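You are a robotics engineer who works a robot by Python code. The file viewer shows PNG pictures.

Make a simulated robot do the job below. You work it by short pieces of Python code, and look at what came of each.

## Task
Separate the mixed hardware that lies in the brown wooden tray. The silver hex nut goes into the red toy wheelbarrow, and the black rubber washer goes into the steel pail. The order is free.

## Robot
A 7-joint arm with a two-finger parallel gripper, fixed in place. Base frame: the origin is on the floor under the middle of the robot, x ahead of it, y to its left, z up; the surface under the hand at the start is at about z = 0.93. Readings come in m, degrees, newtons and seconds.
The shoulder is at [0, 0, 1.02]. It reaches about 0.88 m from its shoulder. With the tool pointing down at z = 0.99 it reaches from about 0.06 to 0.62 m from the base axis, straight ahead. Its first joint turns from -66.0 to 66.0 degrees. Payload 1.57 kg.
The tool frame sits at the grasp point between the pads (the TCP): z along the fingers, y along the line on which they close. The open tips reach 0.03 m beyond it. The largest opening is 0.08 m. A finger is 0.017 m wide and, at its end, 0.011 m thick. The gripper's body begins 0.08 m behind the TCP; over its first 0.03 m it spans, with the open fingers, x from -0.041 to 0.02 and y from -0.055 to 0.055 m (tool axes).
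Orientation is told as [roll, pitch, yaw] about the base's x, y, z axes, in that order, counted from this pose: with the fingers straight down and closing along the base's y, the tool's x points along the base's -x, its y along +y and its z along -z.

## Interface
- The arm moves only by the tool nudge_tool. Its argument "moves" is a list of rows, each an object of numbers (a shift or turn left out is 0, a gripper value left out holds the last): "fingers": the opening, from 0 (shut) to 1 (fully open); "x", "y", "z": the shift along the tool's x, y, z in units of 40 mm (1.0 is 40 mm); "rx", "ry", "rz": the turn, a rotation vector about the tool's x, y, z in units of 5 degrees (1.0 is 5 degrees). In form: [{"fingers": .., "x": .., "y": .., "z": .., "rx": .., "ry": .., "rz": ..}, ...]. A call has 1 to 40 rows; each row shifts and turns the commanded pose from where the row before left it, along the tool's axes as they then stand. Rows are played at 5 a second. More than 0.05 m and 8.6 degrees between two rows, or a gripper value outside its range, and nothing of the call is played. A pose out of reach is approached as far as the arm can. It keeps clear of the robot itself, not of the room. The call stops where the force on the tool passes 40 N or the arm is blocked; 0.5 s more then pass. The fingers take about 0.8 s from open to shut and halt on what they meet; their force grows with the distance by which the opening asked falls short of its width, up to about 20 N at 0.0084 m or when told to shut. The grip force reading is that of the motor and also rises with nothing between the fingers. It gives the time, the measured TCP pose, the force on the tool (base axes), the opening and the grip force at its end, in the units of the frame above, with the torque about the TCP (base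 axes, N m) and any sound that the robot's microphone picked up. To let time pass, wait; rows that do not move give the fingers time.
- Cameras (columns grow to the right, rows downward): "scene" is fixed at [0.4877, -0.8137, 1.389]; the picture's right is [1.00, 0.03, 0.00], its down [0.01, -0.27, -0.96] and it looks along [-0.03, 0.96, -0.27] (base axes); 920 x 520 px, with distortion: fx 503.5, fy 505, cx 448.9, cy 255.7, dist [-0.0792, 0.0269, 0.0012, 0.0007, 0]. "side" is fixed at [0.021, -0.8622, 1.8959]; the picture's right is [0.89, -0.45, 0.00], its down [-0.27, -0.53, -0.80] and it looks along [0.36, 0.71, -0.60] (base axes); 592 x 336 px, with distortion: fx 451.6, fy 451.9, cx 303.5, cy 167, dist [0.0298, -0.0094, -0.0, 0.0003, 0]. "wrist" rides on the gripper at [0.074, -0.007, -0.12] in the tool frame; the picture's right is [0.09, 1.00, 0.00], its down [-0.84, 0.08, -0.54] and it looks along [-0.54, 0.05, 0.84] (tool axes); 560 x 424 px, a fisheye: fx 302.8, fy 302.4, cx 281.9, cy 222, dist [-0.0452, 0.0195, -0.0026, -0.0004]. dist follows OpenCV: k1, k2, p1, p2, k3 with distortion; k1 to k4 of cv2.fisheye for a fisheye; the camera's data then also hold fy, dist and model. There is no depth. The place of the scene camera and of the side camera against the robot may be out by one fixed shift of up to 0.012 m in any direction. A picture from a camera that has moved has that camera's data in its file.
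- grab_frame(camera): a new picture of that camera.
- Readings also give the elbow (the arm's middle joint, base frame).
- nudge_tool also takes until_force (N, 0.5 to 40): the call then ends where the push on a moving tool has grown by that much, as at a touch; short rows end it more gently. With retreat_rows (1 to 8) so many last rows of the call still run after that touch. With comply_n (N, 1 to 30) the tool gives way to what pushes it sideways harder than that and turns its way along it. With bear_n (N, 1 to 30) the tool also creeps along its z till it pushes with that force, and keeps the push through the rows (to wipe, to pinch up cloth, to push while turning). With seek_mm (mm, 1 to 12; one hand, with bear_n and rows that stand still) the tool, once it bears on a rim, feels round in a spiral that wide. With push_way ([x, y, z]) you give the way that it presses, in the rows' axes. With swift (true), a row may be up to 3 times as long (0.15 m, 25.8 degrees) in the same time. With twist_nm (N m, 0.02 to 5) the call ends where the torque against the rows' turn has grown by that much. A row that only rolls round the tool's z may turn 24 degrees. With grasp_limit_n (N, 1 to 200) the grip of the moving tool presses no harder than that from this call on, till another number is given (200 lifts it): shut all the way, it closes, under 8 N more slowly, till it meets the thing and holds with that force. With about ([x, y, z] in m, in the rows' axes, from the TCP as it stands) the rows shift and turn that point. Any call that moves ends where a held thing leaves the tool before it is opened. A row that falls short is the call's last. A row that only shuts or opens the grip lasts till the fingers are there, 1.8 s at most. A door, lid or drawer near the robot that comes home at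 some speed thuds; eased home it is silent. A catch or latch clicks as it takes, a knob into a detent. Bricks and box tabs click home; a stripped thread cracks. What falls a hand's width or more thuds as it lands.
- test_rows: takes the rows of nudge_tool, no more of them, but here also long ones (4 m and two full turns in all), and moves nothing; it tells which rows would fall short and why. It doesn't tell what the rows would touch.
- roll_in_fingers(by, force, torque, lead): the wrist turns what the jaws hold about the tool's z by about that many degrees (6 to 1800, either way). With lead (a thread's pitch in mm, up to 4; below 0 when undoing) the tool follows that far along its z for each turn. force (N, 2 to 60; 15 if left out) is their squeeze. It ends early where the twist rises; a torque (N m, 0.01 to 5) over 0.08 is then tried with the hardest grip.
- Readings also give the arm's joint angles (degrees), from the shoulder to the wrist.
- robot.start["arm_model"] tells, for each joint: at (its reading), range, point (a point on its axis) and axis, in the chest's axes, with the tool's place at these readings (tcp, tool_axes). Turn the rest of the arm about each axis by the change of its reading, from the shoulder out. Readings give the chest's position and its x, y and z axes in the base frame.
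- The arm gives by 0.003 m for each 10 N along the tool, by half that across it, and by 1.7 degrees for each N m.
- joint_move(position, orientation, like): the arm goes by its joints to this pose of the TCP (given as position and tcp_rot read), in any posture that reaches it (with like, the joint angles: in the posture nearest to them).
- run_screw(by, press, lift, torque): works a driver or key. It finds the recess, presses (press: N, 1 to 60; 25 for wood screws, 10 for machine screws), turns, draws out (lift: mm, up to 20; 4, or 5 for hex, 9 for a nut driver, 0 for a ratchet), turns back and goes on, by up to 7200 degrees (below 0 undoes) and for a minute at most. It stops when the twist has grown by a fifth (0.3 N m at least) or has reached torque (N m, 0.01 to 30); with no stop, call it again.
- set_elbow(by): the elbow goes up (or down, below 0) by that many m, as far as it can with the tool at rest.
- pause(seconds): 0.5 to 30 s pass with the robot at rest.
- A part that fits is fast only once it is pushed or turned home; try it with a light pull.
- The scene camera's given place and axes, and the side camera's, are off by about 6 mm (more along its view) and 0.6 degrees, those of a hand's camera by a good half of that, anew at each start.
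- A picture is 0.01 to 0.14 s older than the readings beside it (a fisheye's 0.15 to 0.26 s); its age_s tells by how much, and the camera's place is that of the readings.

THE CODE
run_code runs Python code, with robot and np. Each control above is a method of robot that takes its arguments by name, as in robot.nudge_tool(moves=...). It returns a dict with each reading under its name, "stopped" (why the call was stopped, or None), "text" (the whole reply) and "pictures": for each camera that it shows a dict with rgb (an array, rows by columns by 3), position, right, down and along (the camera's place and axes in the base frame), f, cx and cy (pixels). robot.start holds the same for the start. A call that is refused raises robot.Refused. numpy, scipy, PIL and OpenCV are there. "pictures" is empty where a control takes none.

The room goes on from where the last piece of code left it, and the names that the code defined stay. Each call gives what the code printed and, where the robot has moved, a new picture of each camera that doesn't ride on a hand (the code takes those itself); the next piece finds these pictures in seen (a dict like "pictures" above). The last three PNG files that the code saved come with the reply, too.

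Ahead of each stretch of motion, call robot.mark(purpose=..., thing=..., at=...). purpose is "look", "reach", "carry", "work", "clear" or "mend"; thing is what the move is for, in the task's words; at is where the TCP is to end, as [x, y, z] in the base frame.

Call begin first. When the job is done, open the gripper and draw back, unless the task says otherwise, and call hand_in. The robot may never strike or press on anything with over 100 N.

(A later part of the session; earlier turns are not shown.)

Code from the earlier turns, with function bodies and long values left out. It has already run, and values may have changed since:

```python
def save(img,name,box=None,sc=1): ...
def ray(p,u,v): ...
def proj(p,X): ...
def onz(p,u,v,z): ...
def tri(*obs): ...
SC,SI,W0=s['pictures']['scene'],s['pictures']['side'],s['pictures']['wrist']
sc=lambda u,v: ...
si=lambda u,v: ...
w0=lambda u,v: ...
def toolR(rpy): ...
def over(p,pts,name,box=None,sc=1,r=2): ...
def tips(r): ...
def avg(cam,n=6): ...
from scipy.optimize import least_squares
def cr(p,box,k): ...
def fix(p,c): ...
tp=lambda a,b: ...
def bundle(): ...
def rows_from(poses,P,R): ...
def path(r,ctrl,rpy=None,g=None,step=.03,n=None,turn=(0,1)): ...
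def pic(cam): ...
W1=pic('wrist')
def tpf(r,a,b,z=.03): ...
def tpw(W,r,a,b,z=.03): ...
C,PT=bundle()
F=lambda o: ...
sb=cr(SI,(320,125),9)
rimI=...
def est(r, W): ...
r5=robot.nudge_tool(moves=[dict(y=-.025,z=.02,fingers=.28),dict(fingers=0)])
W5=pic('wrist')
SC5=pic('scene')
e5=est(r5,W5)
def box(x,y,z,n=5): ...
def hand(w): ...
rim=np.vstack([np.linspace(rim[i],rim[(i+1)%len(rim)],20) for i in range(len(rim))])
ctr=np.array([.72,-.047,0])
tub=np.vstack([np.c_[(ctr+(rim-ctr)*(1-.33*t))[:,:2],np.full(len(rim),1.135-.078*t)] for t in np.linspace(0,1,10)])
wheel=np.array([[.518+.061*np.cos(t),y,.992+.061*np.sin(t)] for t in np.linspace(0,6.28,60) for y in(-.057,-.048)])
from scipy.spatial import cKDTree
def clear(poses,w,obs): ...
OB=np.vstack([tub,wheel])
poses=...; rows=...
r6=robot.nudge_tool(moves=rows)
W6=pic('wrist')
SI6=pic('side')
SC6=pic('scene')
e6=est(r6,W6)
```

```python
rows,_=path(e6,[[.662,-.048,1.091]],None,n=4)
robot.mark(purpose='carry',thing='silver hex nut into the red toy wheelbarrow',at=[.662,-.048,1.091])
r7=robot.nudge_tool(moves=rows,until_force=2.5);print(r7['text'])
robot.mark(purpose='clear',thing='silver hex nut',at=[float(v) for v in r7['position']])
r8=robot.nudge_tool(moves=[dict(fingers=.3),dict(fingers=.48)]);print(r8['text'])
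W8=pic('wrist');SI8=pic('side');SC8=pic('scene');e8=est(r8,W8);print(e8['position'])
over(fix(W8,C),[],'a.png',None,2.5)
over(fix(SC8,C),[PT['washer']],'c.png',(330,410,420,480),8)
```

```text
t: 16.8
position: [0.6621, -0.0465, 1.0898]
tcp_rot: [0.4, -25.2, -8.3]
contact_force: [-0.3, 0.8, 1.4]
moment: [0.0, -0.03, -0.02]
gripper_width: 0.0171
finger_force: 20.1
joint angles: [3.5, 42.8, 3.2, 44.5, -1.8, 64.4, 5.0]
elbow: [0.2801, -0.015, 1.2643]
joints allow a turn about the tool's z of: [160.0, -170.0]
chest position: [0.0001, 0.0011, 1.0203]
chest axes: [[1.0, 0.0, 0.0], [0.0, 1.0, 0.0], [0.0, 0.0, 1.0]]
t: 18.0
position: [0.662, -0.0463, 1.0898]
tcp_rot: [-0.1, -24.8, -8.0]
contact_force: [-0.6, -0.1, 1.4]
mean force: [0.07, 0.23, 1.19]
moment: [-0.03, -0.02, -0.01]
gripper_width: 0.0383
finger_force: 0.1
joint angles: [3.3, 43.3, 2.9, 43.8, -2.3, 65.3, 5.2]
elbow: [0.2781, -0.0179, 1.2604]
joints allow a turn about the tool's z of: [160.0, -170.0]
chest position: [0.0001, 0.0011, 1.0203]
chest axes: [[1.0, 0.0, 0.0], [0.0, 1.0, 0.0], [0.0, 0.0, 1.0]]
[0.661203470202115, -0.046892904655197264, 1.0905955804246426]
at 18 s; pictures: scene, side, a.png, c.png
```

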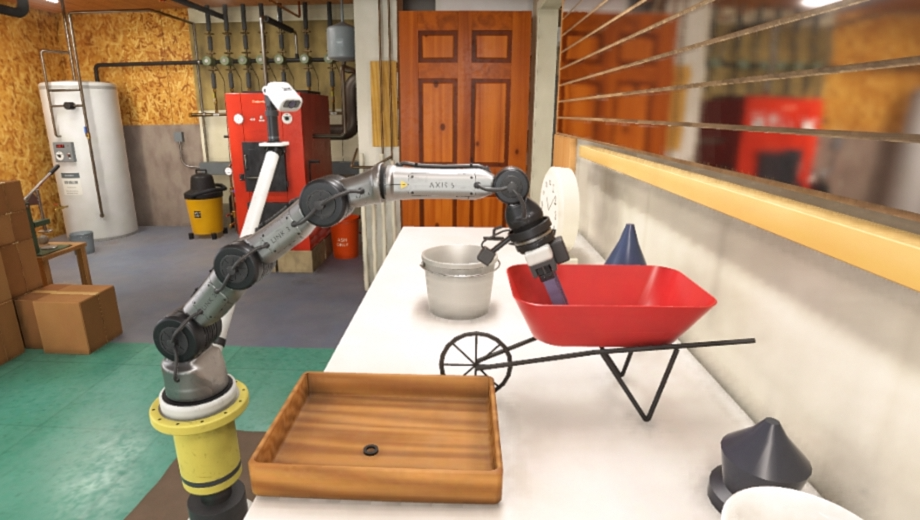

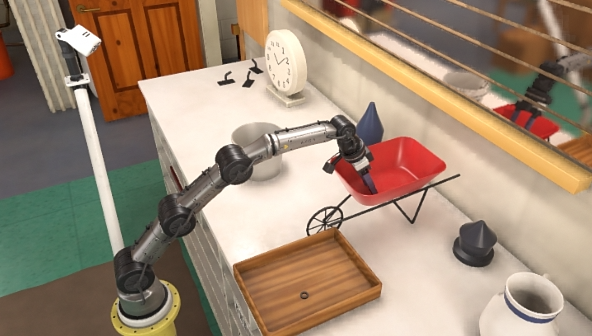

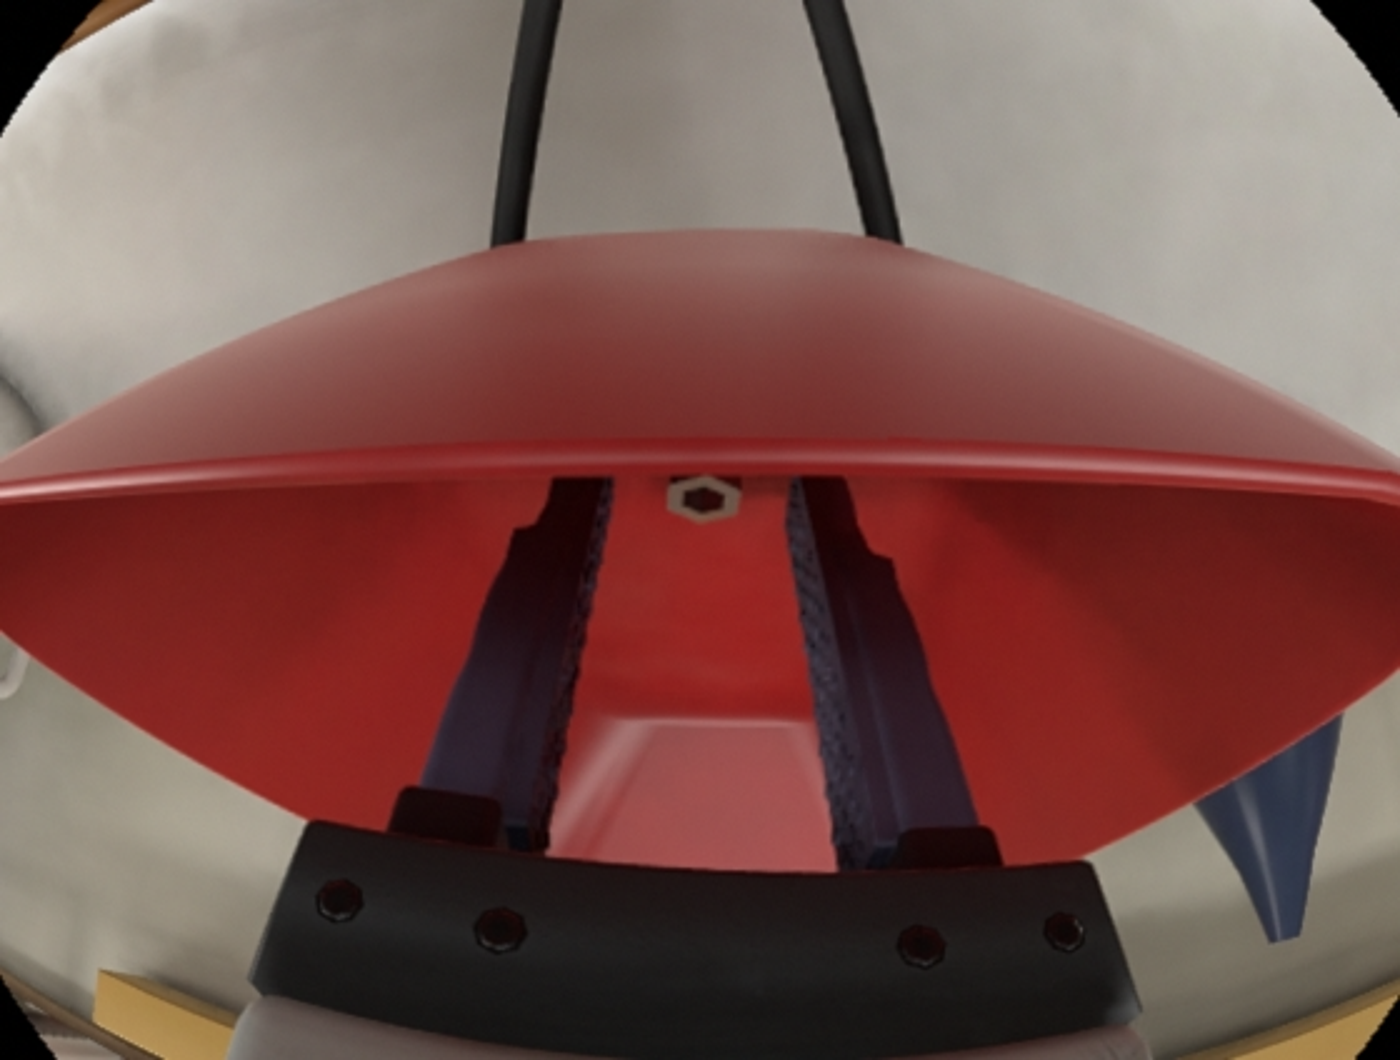

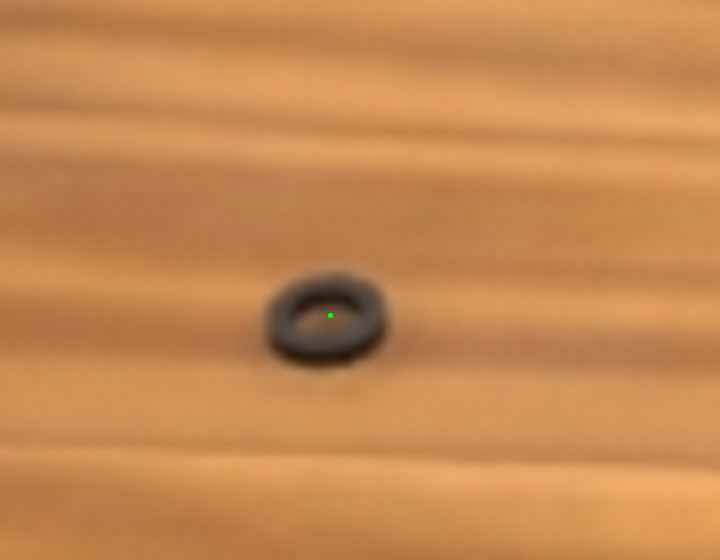

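```python
wz=cr(W1,(140,120),20);n0=onz(*F(wz(454,487)),.94)
print([np.degrees(np.arctan2(*(onz(*F(wz(*u)),.94)-n0)[[1,0]])).round() for u in [(455,205),(600,245),(690,345),(728,485),(695,630),(470,770),(180,480)]])
Wp=np.array([.3695,-.2105])
rows,poses=path(e8,[[.655,-.047,1.125],[.625,-.055,1.205],[.52,-.11,1.215],[.385,-.20,1.13],[Wp[0],Wp[1],1.002]],[0,0,-10],step=.032,turn=(.25,.9))
clear(poses,.039,OB);t=robot.test_rows(moves=rows)['text'];print(t)
T=cKDTree(OB);m=min(T.query(p+v@R.T)[0].min() for p,R,g in poses for v in hand(.039).values())
assert m>.025 and 'every row' in t
robot.mark(purpose='reach',thing='black rubber washer',at=[Wp[0],Wp[1],.968])
r9=robot.nudge_tool(moves=rows);print(r9['text'])
W9=pic('wrist');SI9=pic('side');SC9=pic('scene');e9=est(r9,W9);print(e9['position'])
over(fix(W9,C),tips(e9)+[PT['washer']],'b.png',(180,130,360,310),6)
over(fix(SC9,C),tips(e9)+[PT['washer']],'c.png',(330,400,420,480),10)
```

```text
[np.float64(149.0), np.float64(118.0), np.float64(92.0), np.float64(63.0), np.float64(32.0), np.float64(-29.0), np.float64(-119.0)]
[ 0.66  -0.047  1.098] {'fing': 0.033, 'body': 0.04, 'cam': 0.04, 'wrist': 0.05} wristdist 0.634
[ 0.656 -0.047  1.116] {'fing': 0.039, 'body': 0.052, 'cam': 0.058, 'wrist': 0.068} wristdist 0.638
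[ 0.648 -0.049  1.143] {'fing': 0.048, 'body': 0.074, 'cam': 0.085, 'wrist': 0.095} wristdist 0.644
[ 0.637 -0.052  1.171] {'fing': 0.056, 'body': 0.1, 'cam': 0.115, 'wrist': 0.125} wristdist 0.65
[ 0.62  -0.059  1.193] {'fing': 0.055, 'body': 0.123, 'cam': 0.143, 'wrist': 0.151} wristdist 0.649
[ 0.595 -0.071  1.206] {'fing': 0.045, 'body': 0.138, 'cam': 0.165, 'wrist': 0.17} wristdist 0.641
[ 0.569 -0.084  1.21 ] {'fing': 0.042, 'body': 0.15, 'cam': 0.184, 'wrist': 0.185} wristdist 0.633
[ 0.542 -0.099  1.209] {'fing': 0.047, 'body': 0.158, 'cam': 0.199, 'wrist': 0.193} wristdist 0.622
[ 0.517 -0.114  1.203] {'fing': 0.052, 'body': 0.16, 'cam': 0.211, 'wrist': 0.195} wristdist 0.609
[ 0.493 -0.129  1.194] {'fing': 0.065, 'body': 0.158, 'cam': 0.221, 'wrist': 0.193} wristdist 0.596
[ 0.469 -0.144  1.183] {'fing': 0.083, 'body': 0.156, 'cam': 0.231, 'wrist': 0.19} wristdist 0.582
[ 0.447 -0.159  1.169] {'fing': 0.106, 'body': 0.157, 'cam': 0.241, 'wrist': 0.189} wristdist 0.568
[ 0.427 -0.172  1.151] {'fing': 0.12, 'body': 0.159, 'cam': 0.249, 'wrist': 0.188} wristdist 0.553
[ 0.41  -0.183  1.13 ] {'fing': 0.123, 'body': 0.16, 'cam': 0.255, 'wrist': 0.185} wristdist 0.538
[ 0.396 -0.193  1.105] {'fing': 0.126, 'body': 0.162, 'cam': 0.253, 'wrist': 0.181} wristdist 0.524
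[ 0.385 -0.2    1.077] {'fing': 0.13, 'body': 0.165, 'cam': 0.245, 'wrist': 0.177} wristdist 0.51
[ 0.378 -0.205  1.049] {'fing': 0.134, 'body': 0.153, 'cam': 0.235, 'wrist': 0.176} wristdist 0.497
[ 0.373 -0.208  1.024] {'fing': 0.138, 'body': 0.144, 'cam': 0.227, 'wrist': 0.174} wristdist 0.482
[ 0.37  -0.21   1.008] {'fing': 0.141, 'body': 0.14, 'cam': 0.223, 'wrist': 0.168} wristdist 0.474
[ 0.37  -0.21   1.002] {'fing': 0.141, 'body': 0.138, 'cam': 0.221, 'wrist': 0.166} wristdist 0.471
every row is in reach
t: 22.5
position: [0.3713, -0.2128, 0.9996]
tcp_rot: [0.1, -0.1, -10.0]
contact_force: [1.1, 0.0, 0.0]
moment: [0.02, 0.0, 0.0]
gripper_width: 0.0384
finger_force: 0.0
joint angles: [29.9, 12.7, 19.0, 88.7, 0.2, 59.5, -20.1]
elbow: [0.1414, -0.082, 1.341]
joints allow a turn about the tool's z of: [190.0, -150.0]
chest position: [0.0001, 0.0011, 1.0203]
chest axes: [[1.0, 0.0, 0.0], [0.0, 1.0, 0.0], [0.0, 0.0, 1.0]]
[0.3700412192011164, -0.21336689594271496, 0.9992798268478773]
at 22 s; pictures: scene, side, b.png, c.png
```

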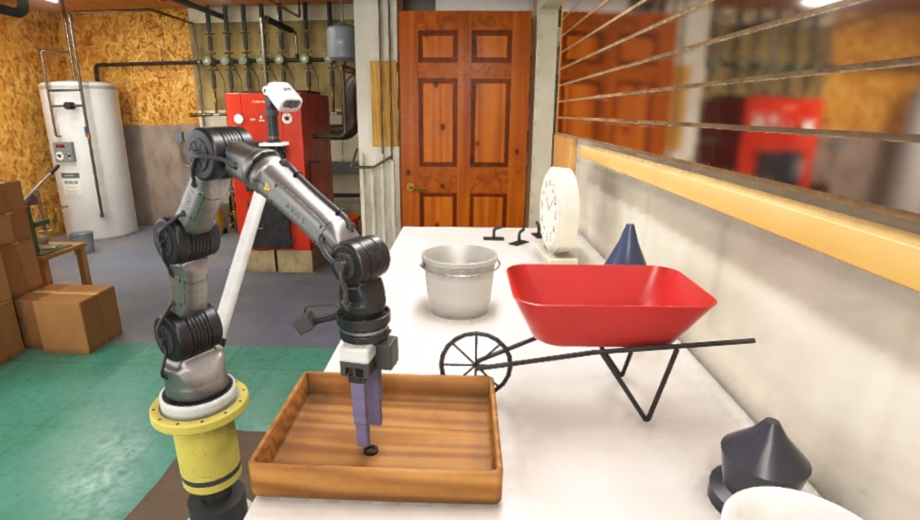

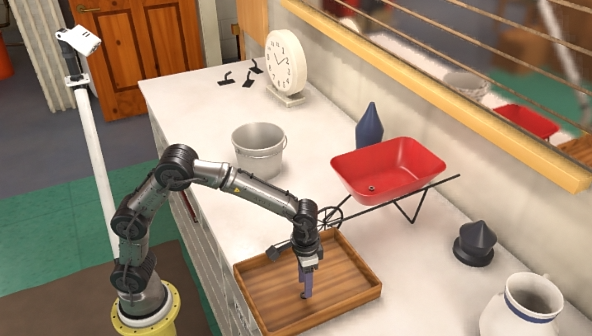

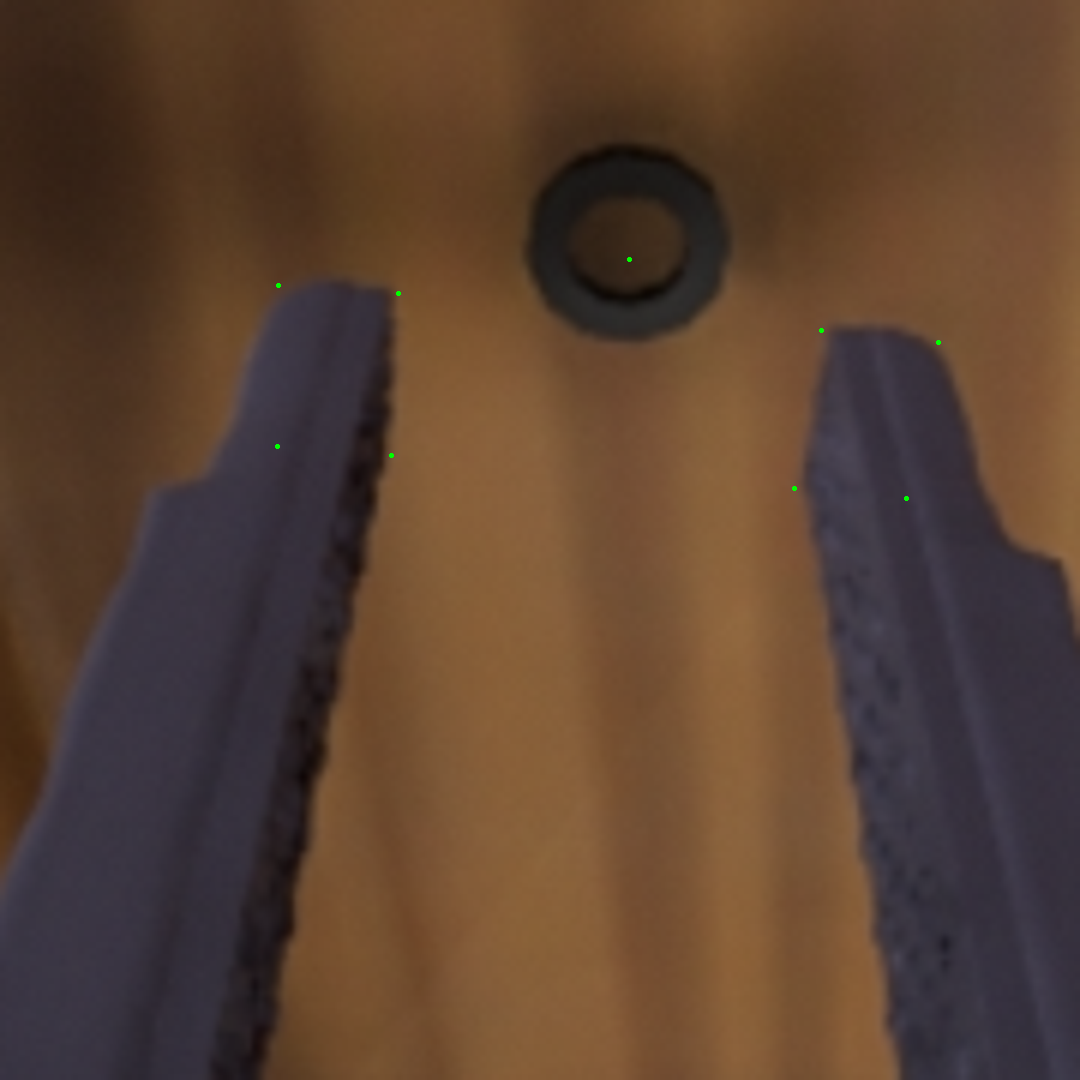

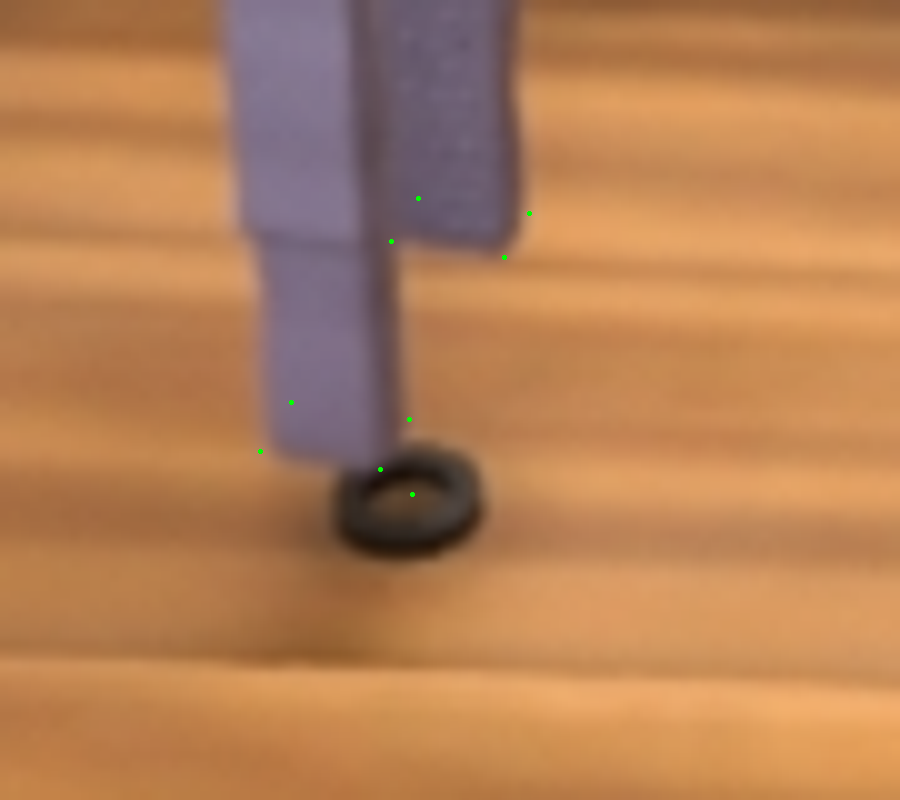

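```python
n=onz(*F(cr(W9,(180,130),6)(629,248)),.940);print(n)
tgt=np.array([.3692,-.2107,.9705])
robot.mark(purpose='reach',thing='black rubber washer',at=[.3692,-.2107,.967])
rows,_=path(e9,[tgt],[0,0,-13.5],n=4)
rows+=[dict(z=.0009/.04) for _ in range(6)]
r10=robot.nudge_tool(moves=rows,until_force=2.5);print(r10['text'])
W10=pic('wrist');SC10=pic('scene');e10=est(r10,W10);print(e10['position'])
over(fix(W10,C),tips(e10),'b.png',(180,130,360,310),6)
over(fix(SC10,C),[],'c.png',(330,400,420,480),10)
```

```text
[ 0.36848047 -0.21043112  0.94      ]
t: 25.4
position: [0.3709, -0.2103, 0.9685]
tcp_rot: [0.1, 0.0, -13.2]
contact_force: [0.5, -0.7, 0.7]
moment: [-0.06, 0.01, 0.01]
gripper_width: 0.0384
finger_force: 0.0
joint angles: [29.6, 13.5, 21.5, 90.5, 0.2, 54.3, -16.5]
elbow: [0.1486, -0.0848, 1.3356]
joints allow a turn about the tool's z of: [180.0, -150.0]
chest position: [0.0001, 0.0011, 1.0203]
chest axes: [[1.0, 0.0, 0.0], [0.0, 1.0, 0.0], [0.0, 0.0, 1.0]]
stopped in row 10: the force on the tool changed by as much as was asked; the commanded pose now lies on the row's line, as far along as the tool got
[0.3705358713666919, -0.21072869454734183, 0.9683691687402192]
at 25 s; pictures: scene, side, b.png, c.png
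```

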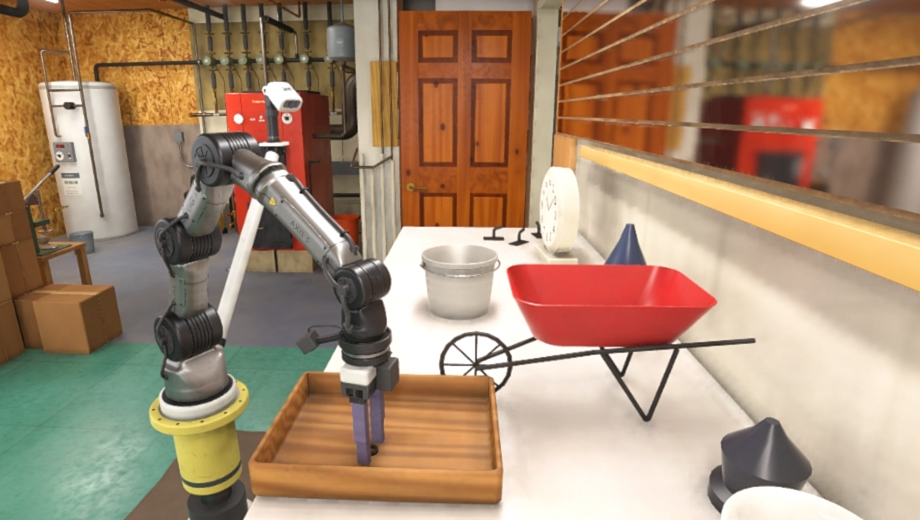

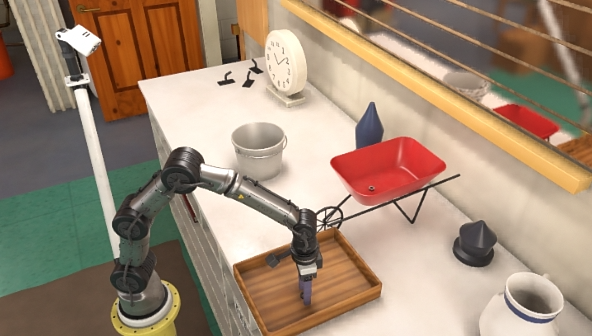

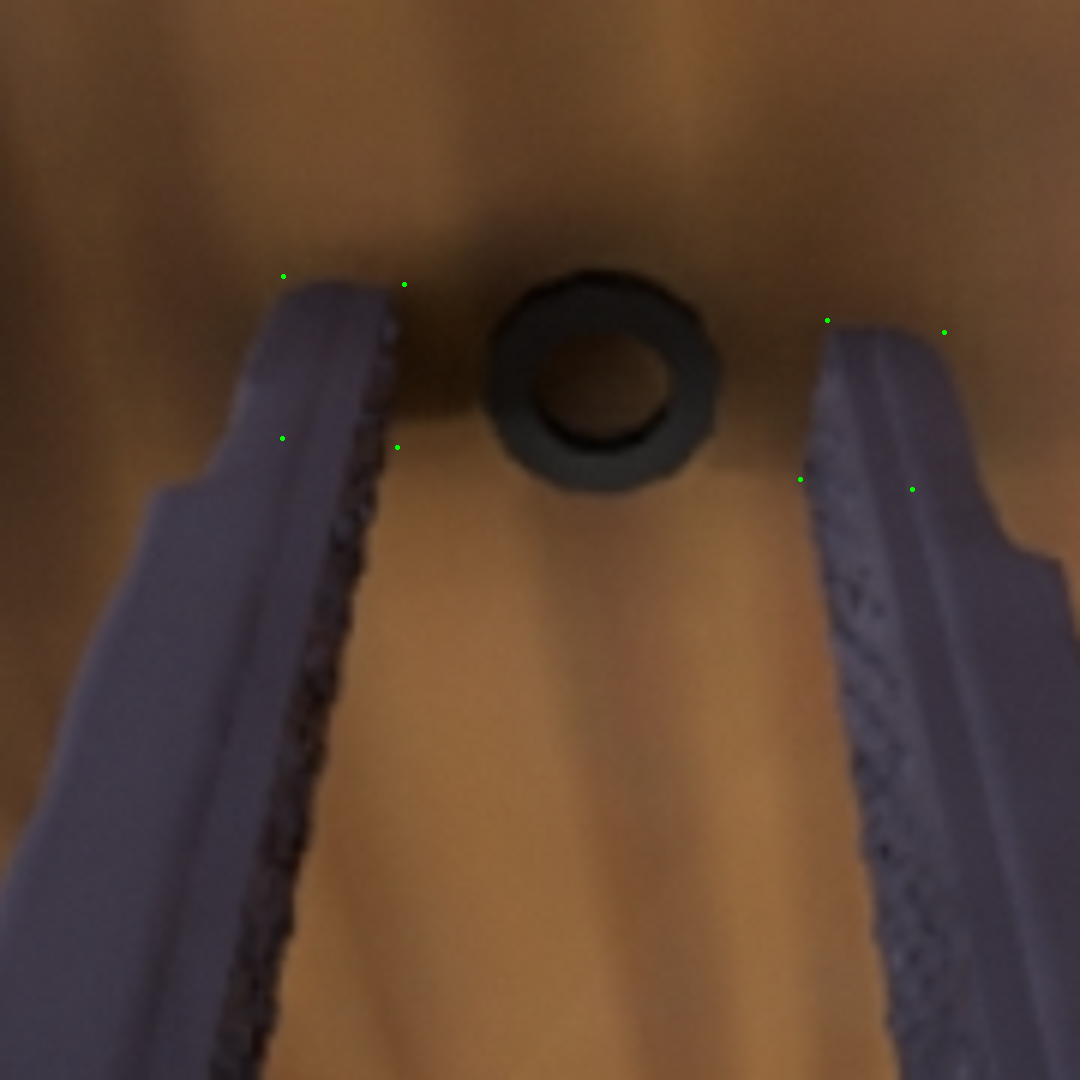

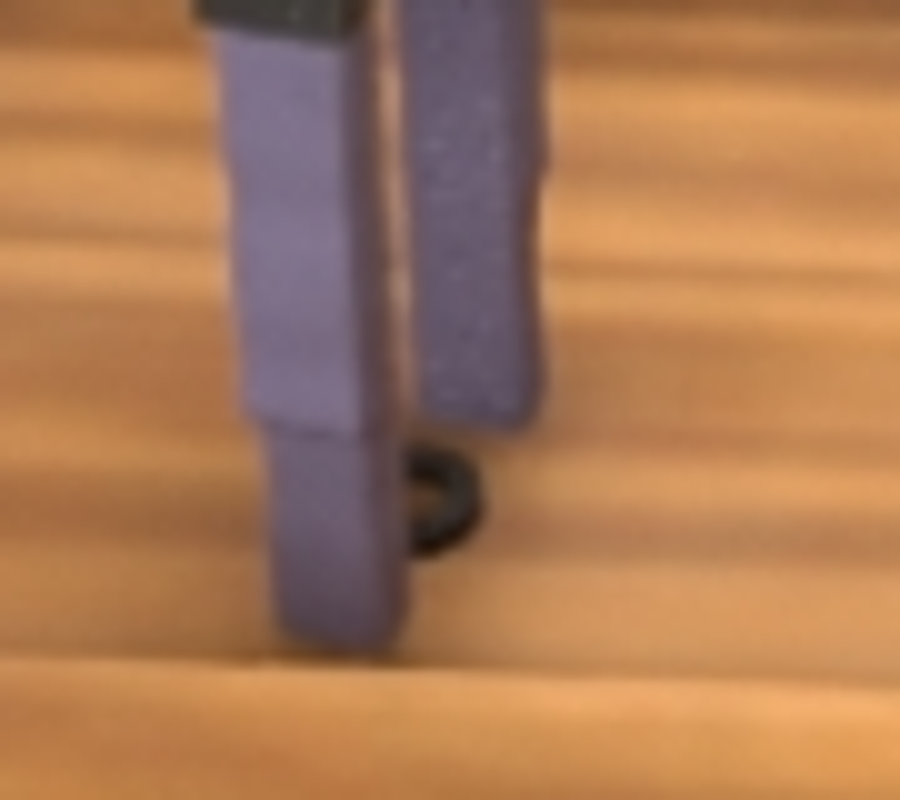

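```python
robot.mark(purpose='reach',thing='black rubber washer',at=[float(v) for v in r10['position']])
r11=robot.nudge_tool(moves=[dict(fingers=.34),dict(fingers=0)]);print(r11['text'])
W11=pic('wrist');e11=est(r11,W11);print(e11['position'])
over(fix(W11,C),[],'a.png',(180,130,360,310),5)
# pail rim circle fit
obs=[sc(574,134),sc(804,134),sc(689,103),sc(689,168),si(240,87),si(240,199),si(340,138),w0(1040,535),w0(1000,497),w0(930,522),w0(872,605),w0(925,649),w0(1000,607)]
def f(x): return [np.linalg.norm(onz(*F(o),x[2])[:2]-x[:2])-x[3] for o in obs]
o=least_squares(f,[.48,.355,1.065,.095]);print(o.x,o.fun.round(4));PA=o.x
print([onz(*F(u),.93).round(3) for u in (sc(686,327),sc(597,293),sc(777,293),si(240,322),si(323,275),w0(915,428))])
circ=lambda c,r,z:[[c[0]+r*np.cos(t),c[1]+r*np.sin(t),z] for t in np.linspace(0,6.283,40)]
pp=circ(PA,PA[3],PA[2])+circ(PA,.076,.93)
over(fix(SC,C),pp,'b.png',(400,230,520,330),8)
over(fix(W0,C),pp,'c.png',(400,195,540,340),6)
```

```text
t: 26.4
position: [0.371, -0.2103, 0.9686]
tcp_rot: [0.1, 0.0, -13.2]
contact_force: [0.7, -0.7, 0.2]
mean force: [0.19, 0.11, 0.2]
moment: [0.02, 0.01, -0.04]
gripper_width: 0.02
finger_force: 20.3
joint angles: [29.6, 13.5, 21.5, 90.5, 0.2, 54.4, -16.5]
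elbow: [0.1486, -0.0848, 1.3356]
joints allow a turn about the tool's z of: [180.0, -150.0]
chest position: [0.0001, 0.0011, 1.0203]
chest axes: [[1.0, 0.0, 0.0], [0.0, 1.0, 0.0], [0.0, 0.0, 1.0]]
[0.37056587136669195, -0.21079869454734185, 0.9684691687402192]
[0.48158659 0.3539515  1.07095541 0.09236376] [-0.004   0.0029  0.0059  0.0042 -0.0051 -0.0043 -0.0007 -0.0013  0.0007
  0.0063 -0.0043 -0.0002 -0.0003]
[array([0.485, 0.294, 0.93 ]), array([0.409, 0.363, 0.93 ]), array([0.559, 0.369, 0.93 ]), array([0.454, 0.29 , 0.93 ]), array([0.546, 0.319, 0.93 ]), array([0.414, 0.345, 0.93 ])]
at 26 s; pictures: scene, side, a.png, b.png, c.png
```

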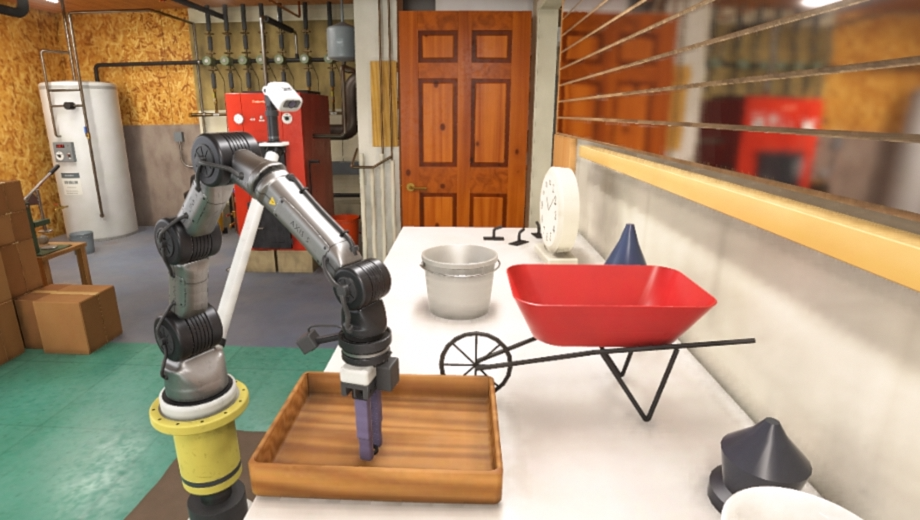

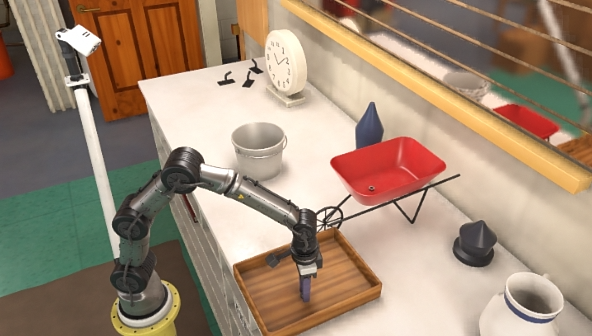

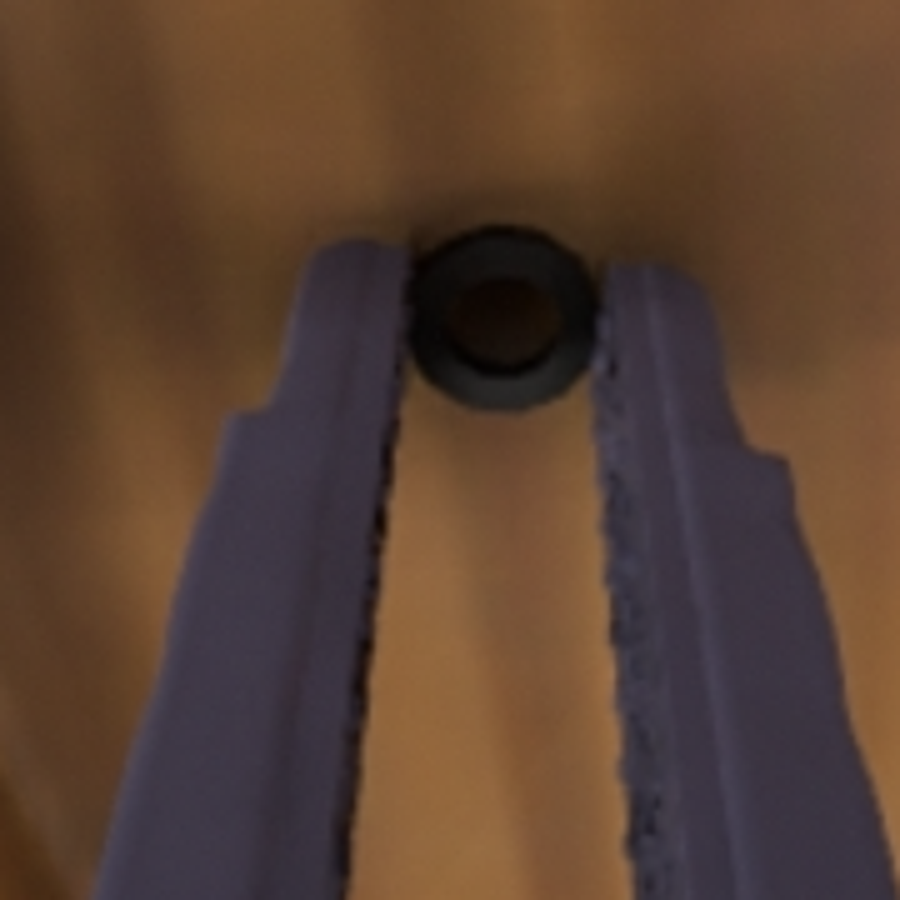

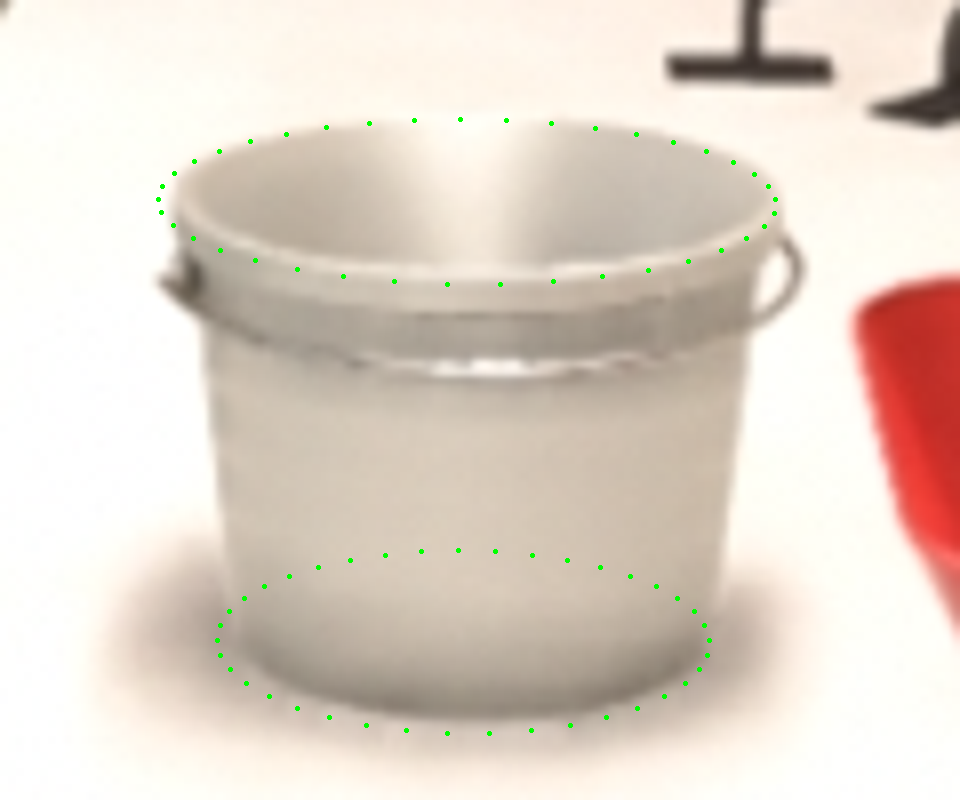

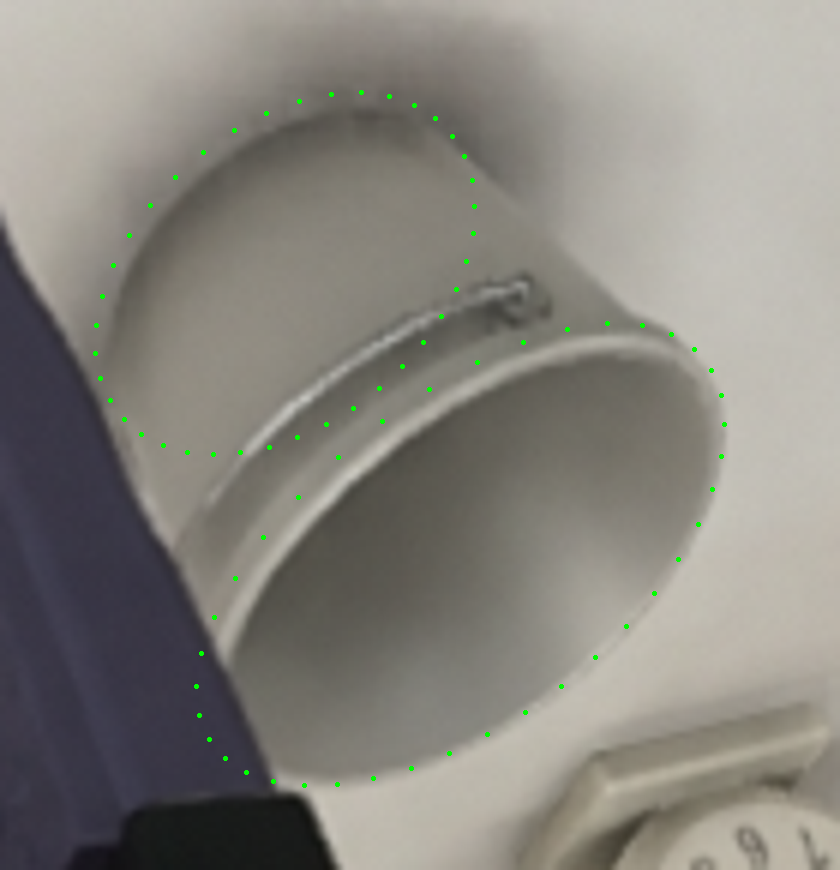

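```python
PC=np.array([.484,.358])
pail=np.vstack([circ(PC,.088-.016*t,1.07-.135*t) for t in np.linspace(0,1,14)])
OB2=np.vstack([OB,pail])
rows,poses=path(e11,[[.371,-.21,1.04],[.385,-.08,1.14],[.42,.18,1.16],[.462,.335,1.14],[.474,.35,1.05]],[0,0,30],step=.034,turn=(.08,.88))
clear(poses,.02,OB2);t=robot.test_rows(moves=rows)['text'];print(t)
T=cKDTree(OB2);m=min(T.query(p+v@R.T)[0].min() for p,R,g in poses for v in hand(.02).values())
assert m>.025 and 'every row' in t
robot.mark(purpose='carry',thing='black rubber washer into the steel pail',at=[.482,.356,.975])
r12=robot.nudge_tool(moves=rows);print(r12['text'])
W12=pic('wrist');SI12=pic('side');SC12=pic('scene');e12=est(r12,W12);print(e12['position'])
pp=circ(PC,.087,1.07)+circ(PC,.068,.935)
over(fix(W12,C),pp,'a.png',None,2.5)
over(fix(SC12,C),[],'b.png',(380,160,540,330),6)
```

```text
[ 0.371 -0.21   0.977] {'fing': 0.15, 'body': 0.129, 'cam': 0.208, 'wrist': 0.154} wristdist 0.462
[ 0.371 -0.208  0.996] {'fing': 0.147, 'body': 0.133, 'cam': 0.213, 'wrist': 0.161} wristdist 0.469
[ 0.372 -0.199  1.024] {'fing': 0.139, 'body': 0.138, 'cam': 0.22, 'wrist': 0.169} wristdist 0.478
[ 0.374 -0.183  1.052] {'fing': 0.126, 'body': 0.144, 'cam': 0.227, 'wrist': 0.171} wristdist 0.487
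[ 0.376 -0.162  1.076] {'fing': 0.113, 'body': 0.15, 'cam': 0.233, 'wrist': 0.169} wristdist 0.494
[ 0.379 -0.137  1.096] {'fing': 0.103, 'body': 0.156, 'cam': 0.239, 'wrist': 0.17} wristdist 0.5
[ 0.382 -0.11   1.112] {'fing': 0.097, 'body': 0.158, 'cam': 0.244, 'wrist': 0.174} wristdist 0.506
[ 0.385 -0.081  1.124] {'fing': 0.098, 'body': 0.161, 'cam': 0.249, 'wrist': 0.179} wristdist 0.511
[ 0.389 -0.051  1.134] {'fing': 0.102, 'body': 0.163, 'cam': 0.254, 'wrist': 0.183} wristdist 0.516
[ 0.393 -0.02   1.141] {'fing': 0.103, 'body': 0.163, 'cam': 0.256, 'wrist': 0.185} wristdist 0.521
[0.397 0.011 1.146] {'fing': 0.109, 'body': 0.163, 'cam': 0.259, 'wrist': 0.185} wristdist 0.528
[0.402 0.043 1.149] {'fing': 0.122, 'body': 0.161, 'cam': 0.261, 'wrist': 0.185} wristdist 0.535
[0.406 0.074 1.152] {'fing': 0.142, 'body': 0.162, 'cam': 0.257, 'wrist': 0.187} wristdist 0.543
[0.411 0.106 1.153] {'fing': 0.158, 'body': 0.168, 'cam': 0.255, 'wrist': 0.193} wristdist 0.553
[0.416 0.137 1.155] {'fing': 0.129, 'body': 0.172, 'cam': 0.256, 'wrist': 0.201} wristdist 0.564
[0.421 0.169 1.155] {'fing': 0.101, 'body': 0.175, 'cam': 0.243, 'wrist': 0.212} wristdist 0.577
[0.427 0.2   1.154] {'fing': 0.077, 'body': 0.167, 'cam': 0.227, 'wrist': 0.203} wristdist 0.591
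[0.434 0.231 1.153] {'fing': 0.057, 'body': 0.163, 'cam': 0.213, 'wrist': 0.198} wristdist 0.606
[0.442 0.262 1.149] {'fing': 0.047, 'body': 0.159, 'cam': 0.199, 'wrist': 0.194} wristdist 0.622
[0.451 0.291 1.14 ] {'fing': 0.038, 'body': 0.15, 'cam': 0.184, 'wrist': 0.186} wristdist 0.636
[0.459 0.317 1.123] {'fing': 0.028, 'body': 0.133, 'cam': 0.164, 'wrist': 0.168} wristdist 0.645
[0.466 0.335 1.098] {'fing': 0.037, 'body': 0.108, 'cam': 0.138, 'wrist': 0.144} wristdist 0.647
[0.471 0.345 1.073] {'fing': 0.044, 'body': 0.085, 'cam': 0.113, 'wrist': 0.121} wristdist 0.644
[0.473 0.349 1.056] {'fing': 0.047, 'body': 0.07, 'cam': 0.096, 'wrist': 0.106} wristdist 0.642
[0.474 0.35  1.05 ] {'fing': 0.048, 'body': 0.065, 'cam': 0.09, 'wrist': 0.101} wristdist 0.64
every row is in reach
t: 31.8
position: [0.4748, 0.3507, 1.0469]
tcp_rot: [-0.2, -0.2, 29.9]
contact_force: [-1.1, 0.5, 0.4]
moment: [0.06, 0.02, -0.01]
gripper_width: 0.02
finger_force: 19.9
joint angles: [-36.6, 48.4, 2.3, 39.0, -0.2, 90.1, 6.8]
elbow: [0.239, 0.177, 1.235]
joints allow a turn about the tool's z of: [160.0, -180.0]
chest position: [0.0001, 0.0011, 1.0203]
chest axes: [[1.0, 0.0, 0.0], [0.0, 1.0, 0.0], [0.0, 0.0, 1.0]]
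[0.4734139136548311, 0.35160890696394304, 1.0469940021351092]
at 32 s; pictures: scene, side, a.png, b.png
```

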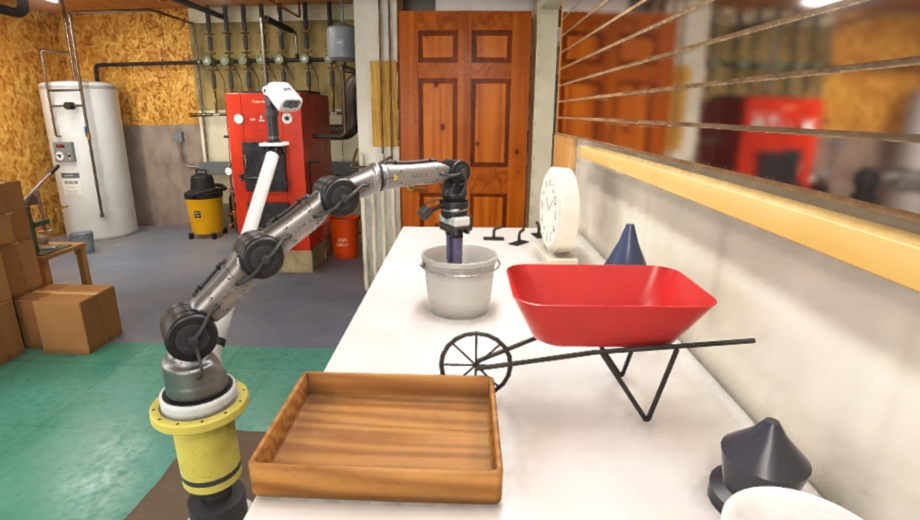

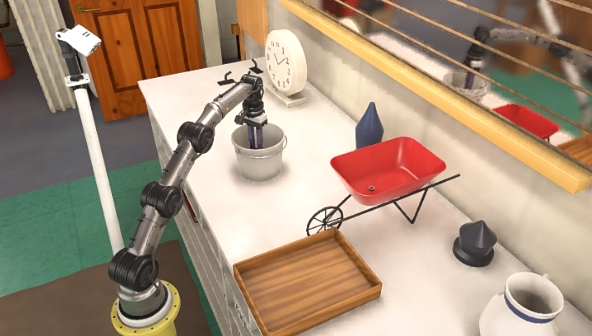

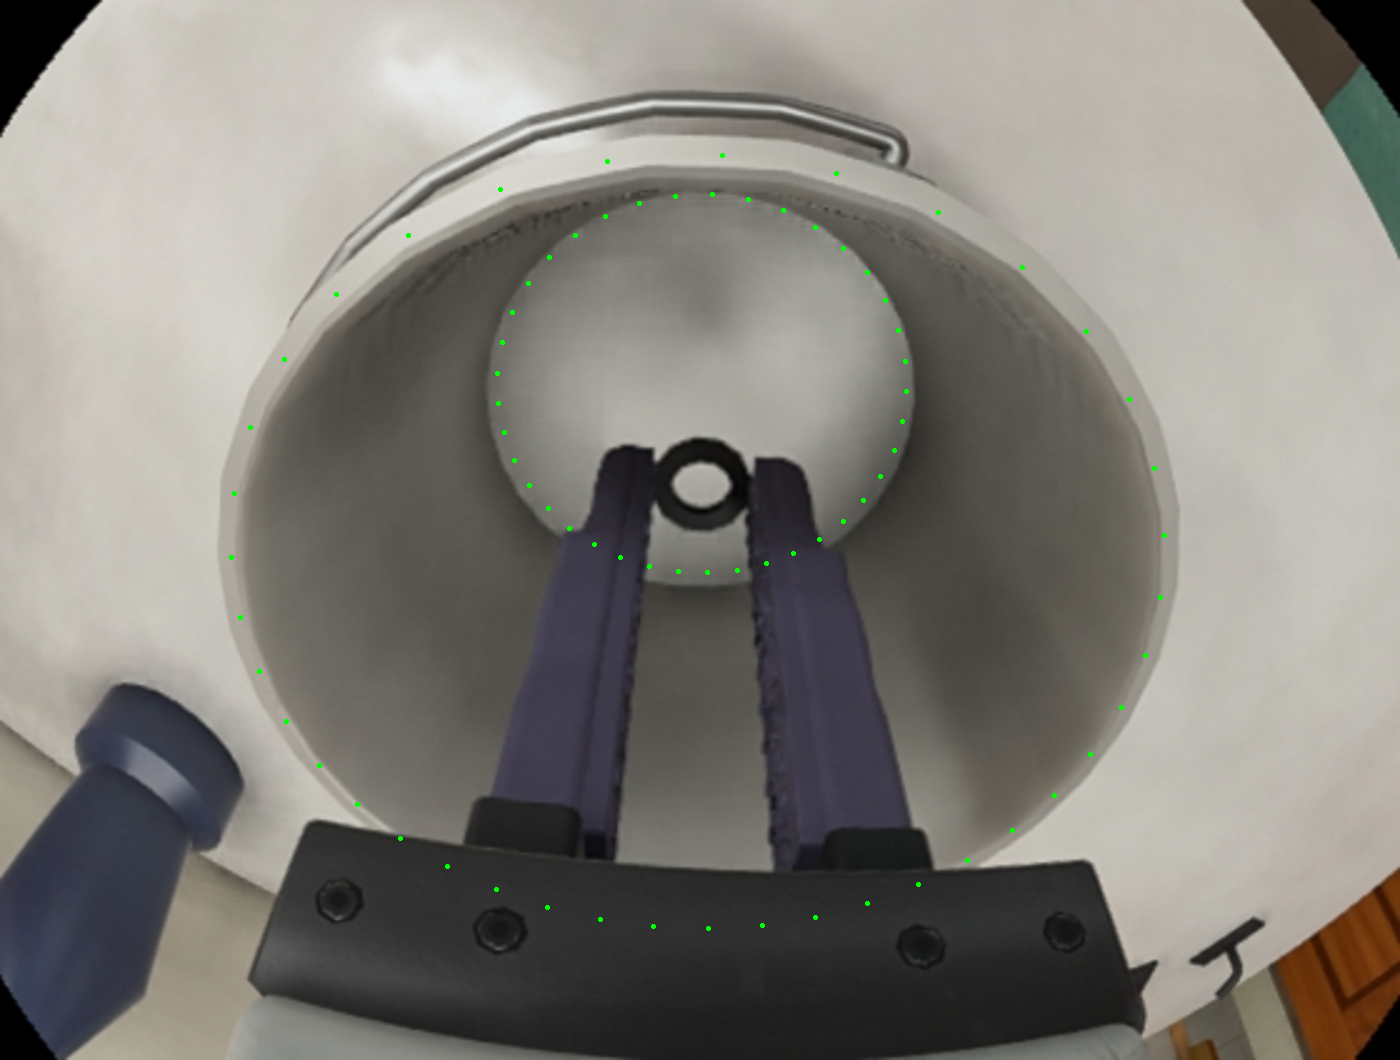

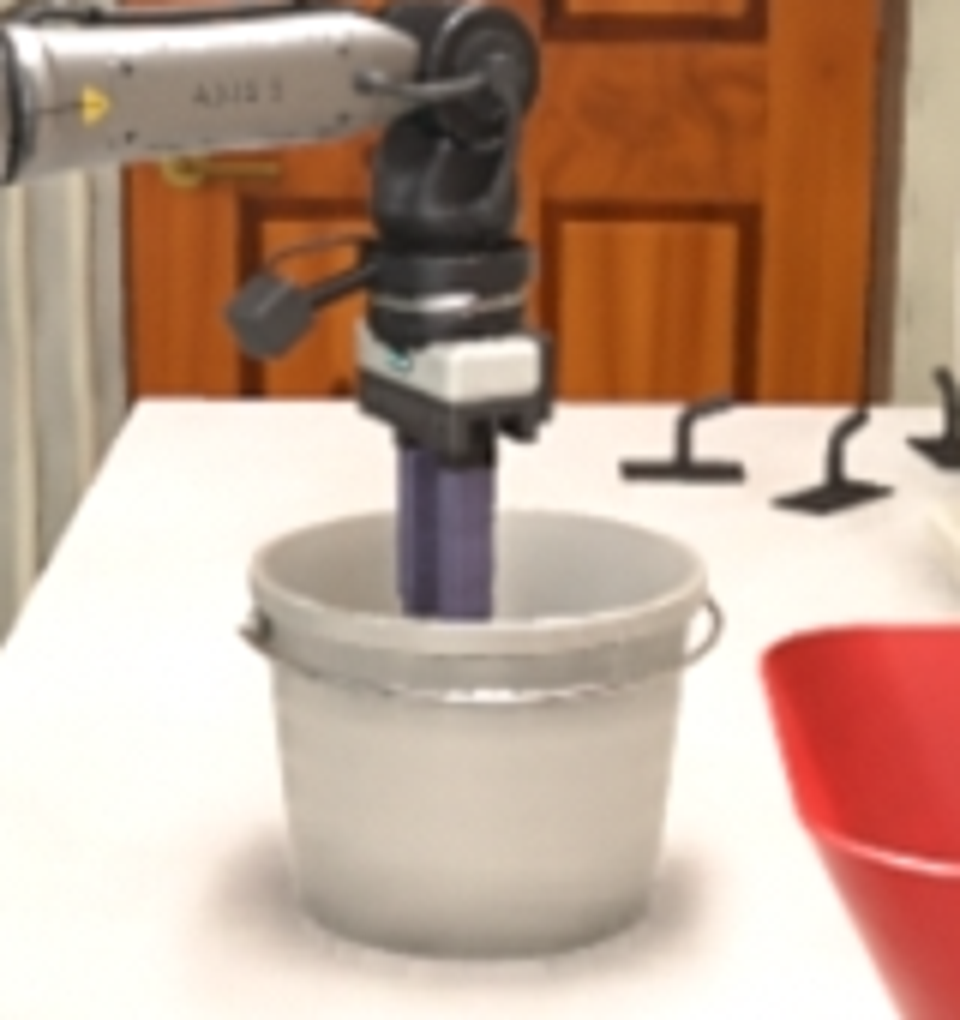

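```python
rows,poses=path(e12,[[.482,.357,.974]],None,n=6)
clear(poses[-1:],.036,OB2)
robot.mark(purpose='carry',thing='black rubber washer into the steel pail',at=[.482,.357,.974])
r13=robot.nudge_tool(moves=rows,until_force=2.5);print(r13['text'])
if r13['position'][2]<.99:
    robot.mark(purpose='clear',thing='black rubber washer',at=[float(v) for v in r13['position']])
    r14=robot.nudge_tool(moves=[dict(fingers=.33),dict(fingers=.55)]);print(r14['text'])
    W14=pic('wrist');e14=est(r14,W14)
    over(W14,[],'a.png',None,2)
```

```text
[0.482 0.357 0.974] {'fing': 0.038, 'body': 0.029, 'cam': 0.014, 'wrist': 0.047} wristdist 0.624
t: 35.3
position: [0.4823, 0.3572, 0.9743]
tcp_rot: [-0.2, -0.2, 29.9]
contact_force: [0.1, -0.6, -1.0]
moment: [-0.03, 0.0, -0.05]
gripper_width: 0.02
finger_force: 20.6
joint angles: [-36.6, 48.8, 7.7, 44.1, -0.3, 79.3, 6.9]
elbow: [0.2473, 0.1812, 1.2202]
joints allow a turn about the tool's z of: [160.0, -180.0]
chest position: [0.0001, 0.0011, 1.0203]
chest axes: [[1.0, 0.0, 0.0], [0.0, 1.0, 0.0], [0.0, 0.0, 1.0]]
t: 36.4
position: [0.4823, 0.3572, 0.9744]
tcp_rot: [-0.2, -0.2, 29.9]
contact_force: [0.0, 0.4, 0.1]
mean force: [-0.14, -0.01, 0.05]
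moment: [0.0, 0.0, 0.02]
gripper_width: 0.0444
finger_force: 0.0
joint angles: [-36.6, 48.7, 7.7, 44.1, -0.3, 79.3, 6.9]
elbow: [0.2473, 0.1812, 1.2202]
joints allow a turn about the tool's z of: [160.0, -180.0]
chest position: [0.0001, 0.0011, 1.0203]
chest axes: [[1.0, 0.0, 0.0], [0.0, 1.0, 0.0], [0.0, 0.0, 1.0]]
at 36 s; pictures: scene, side, a.png
```

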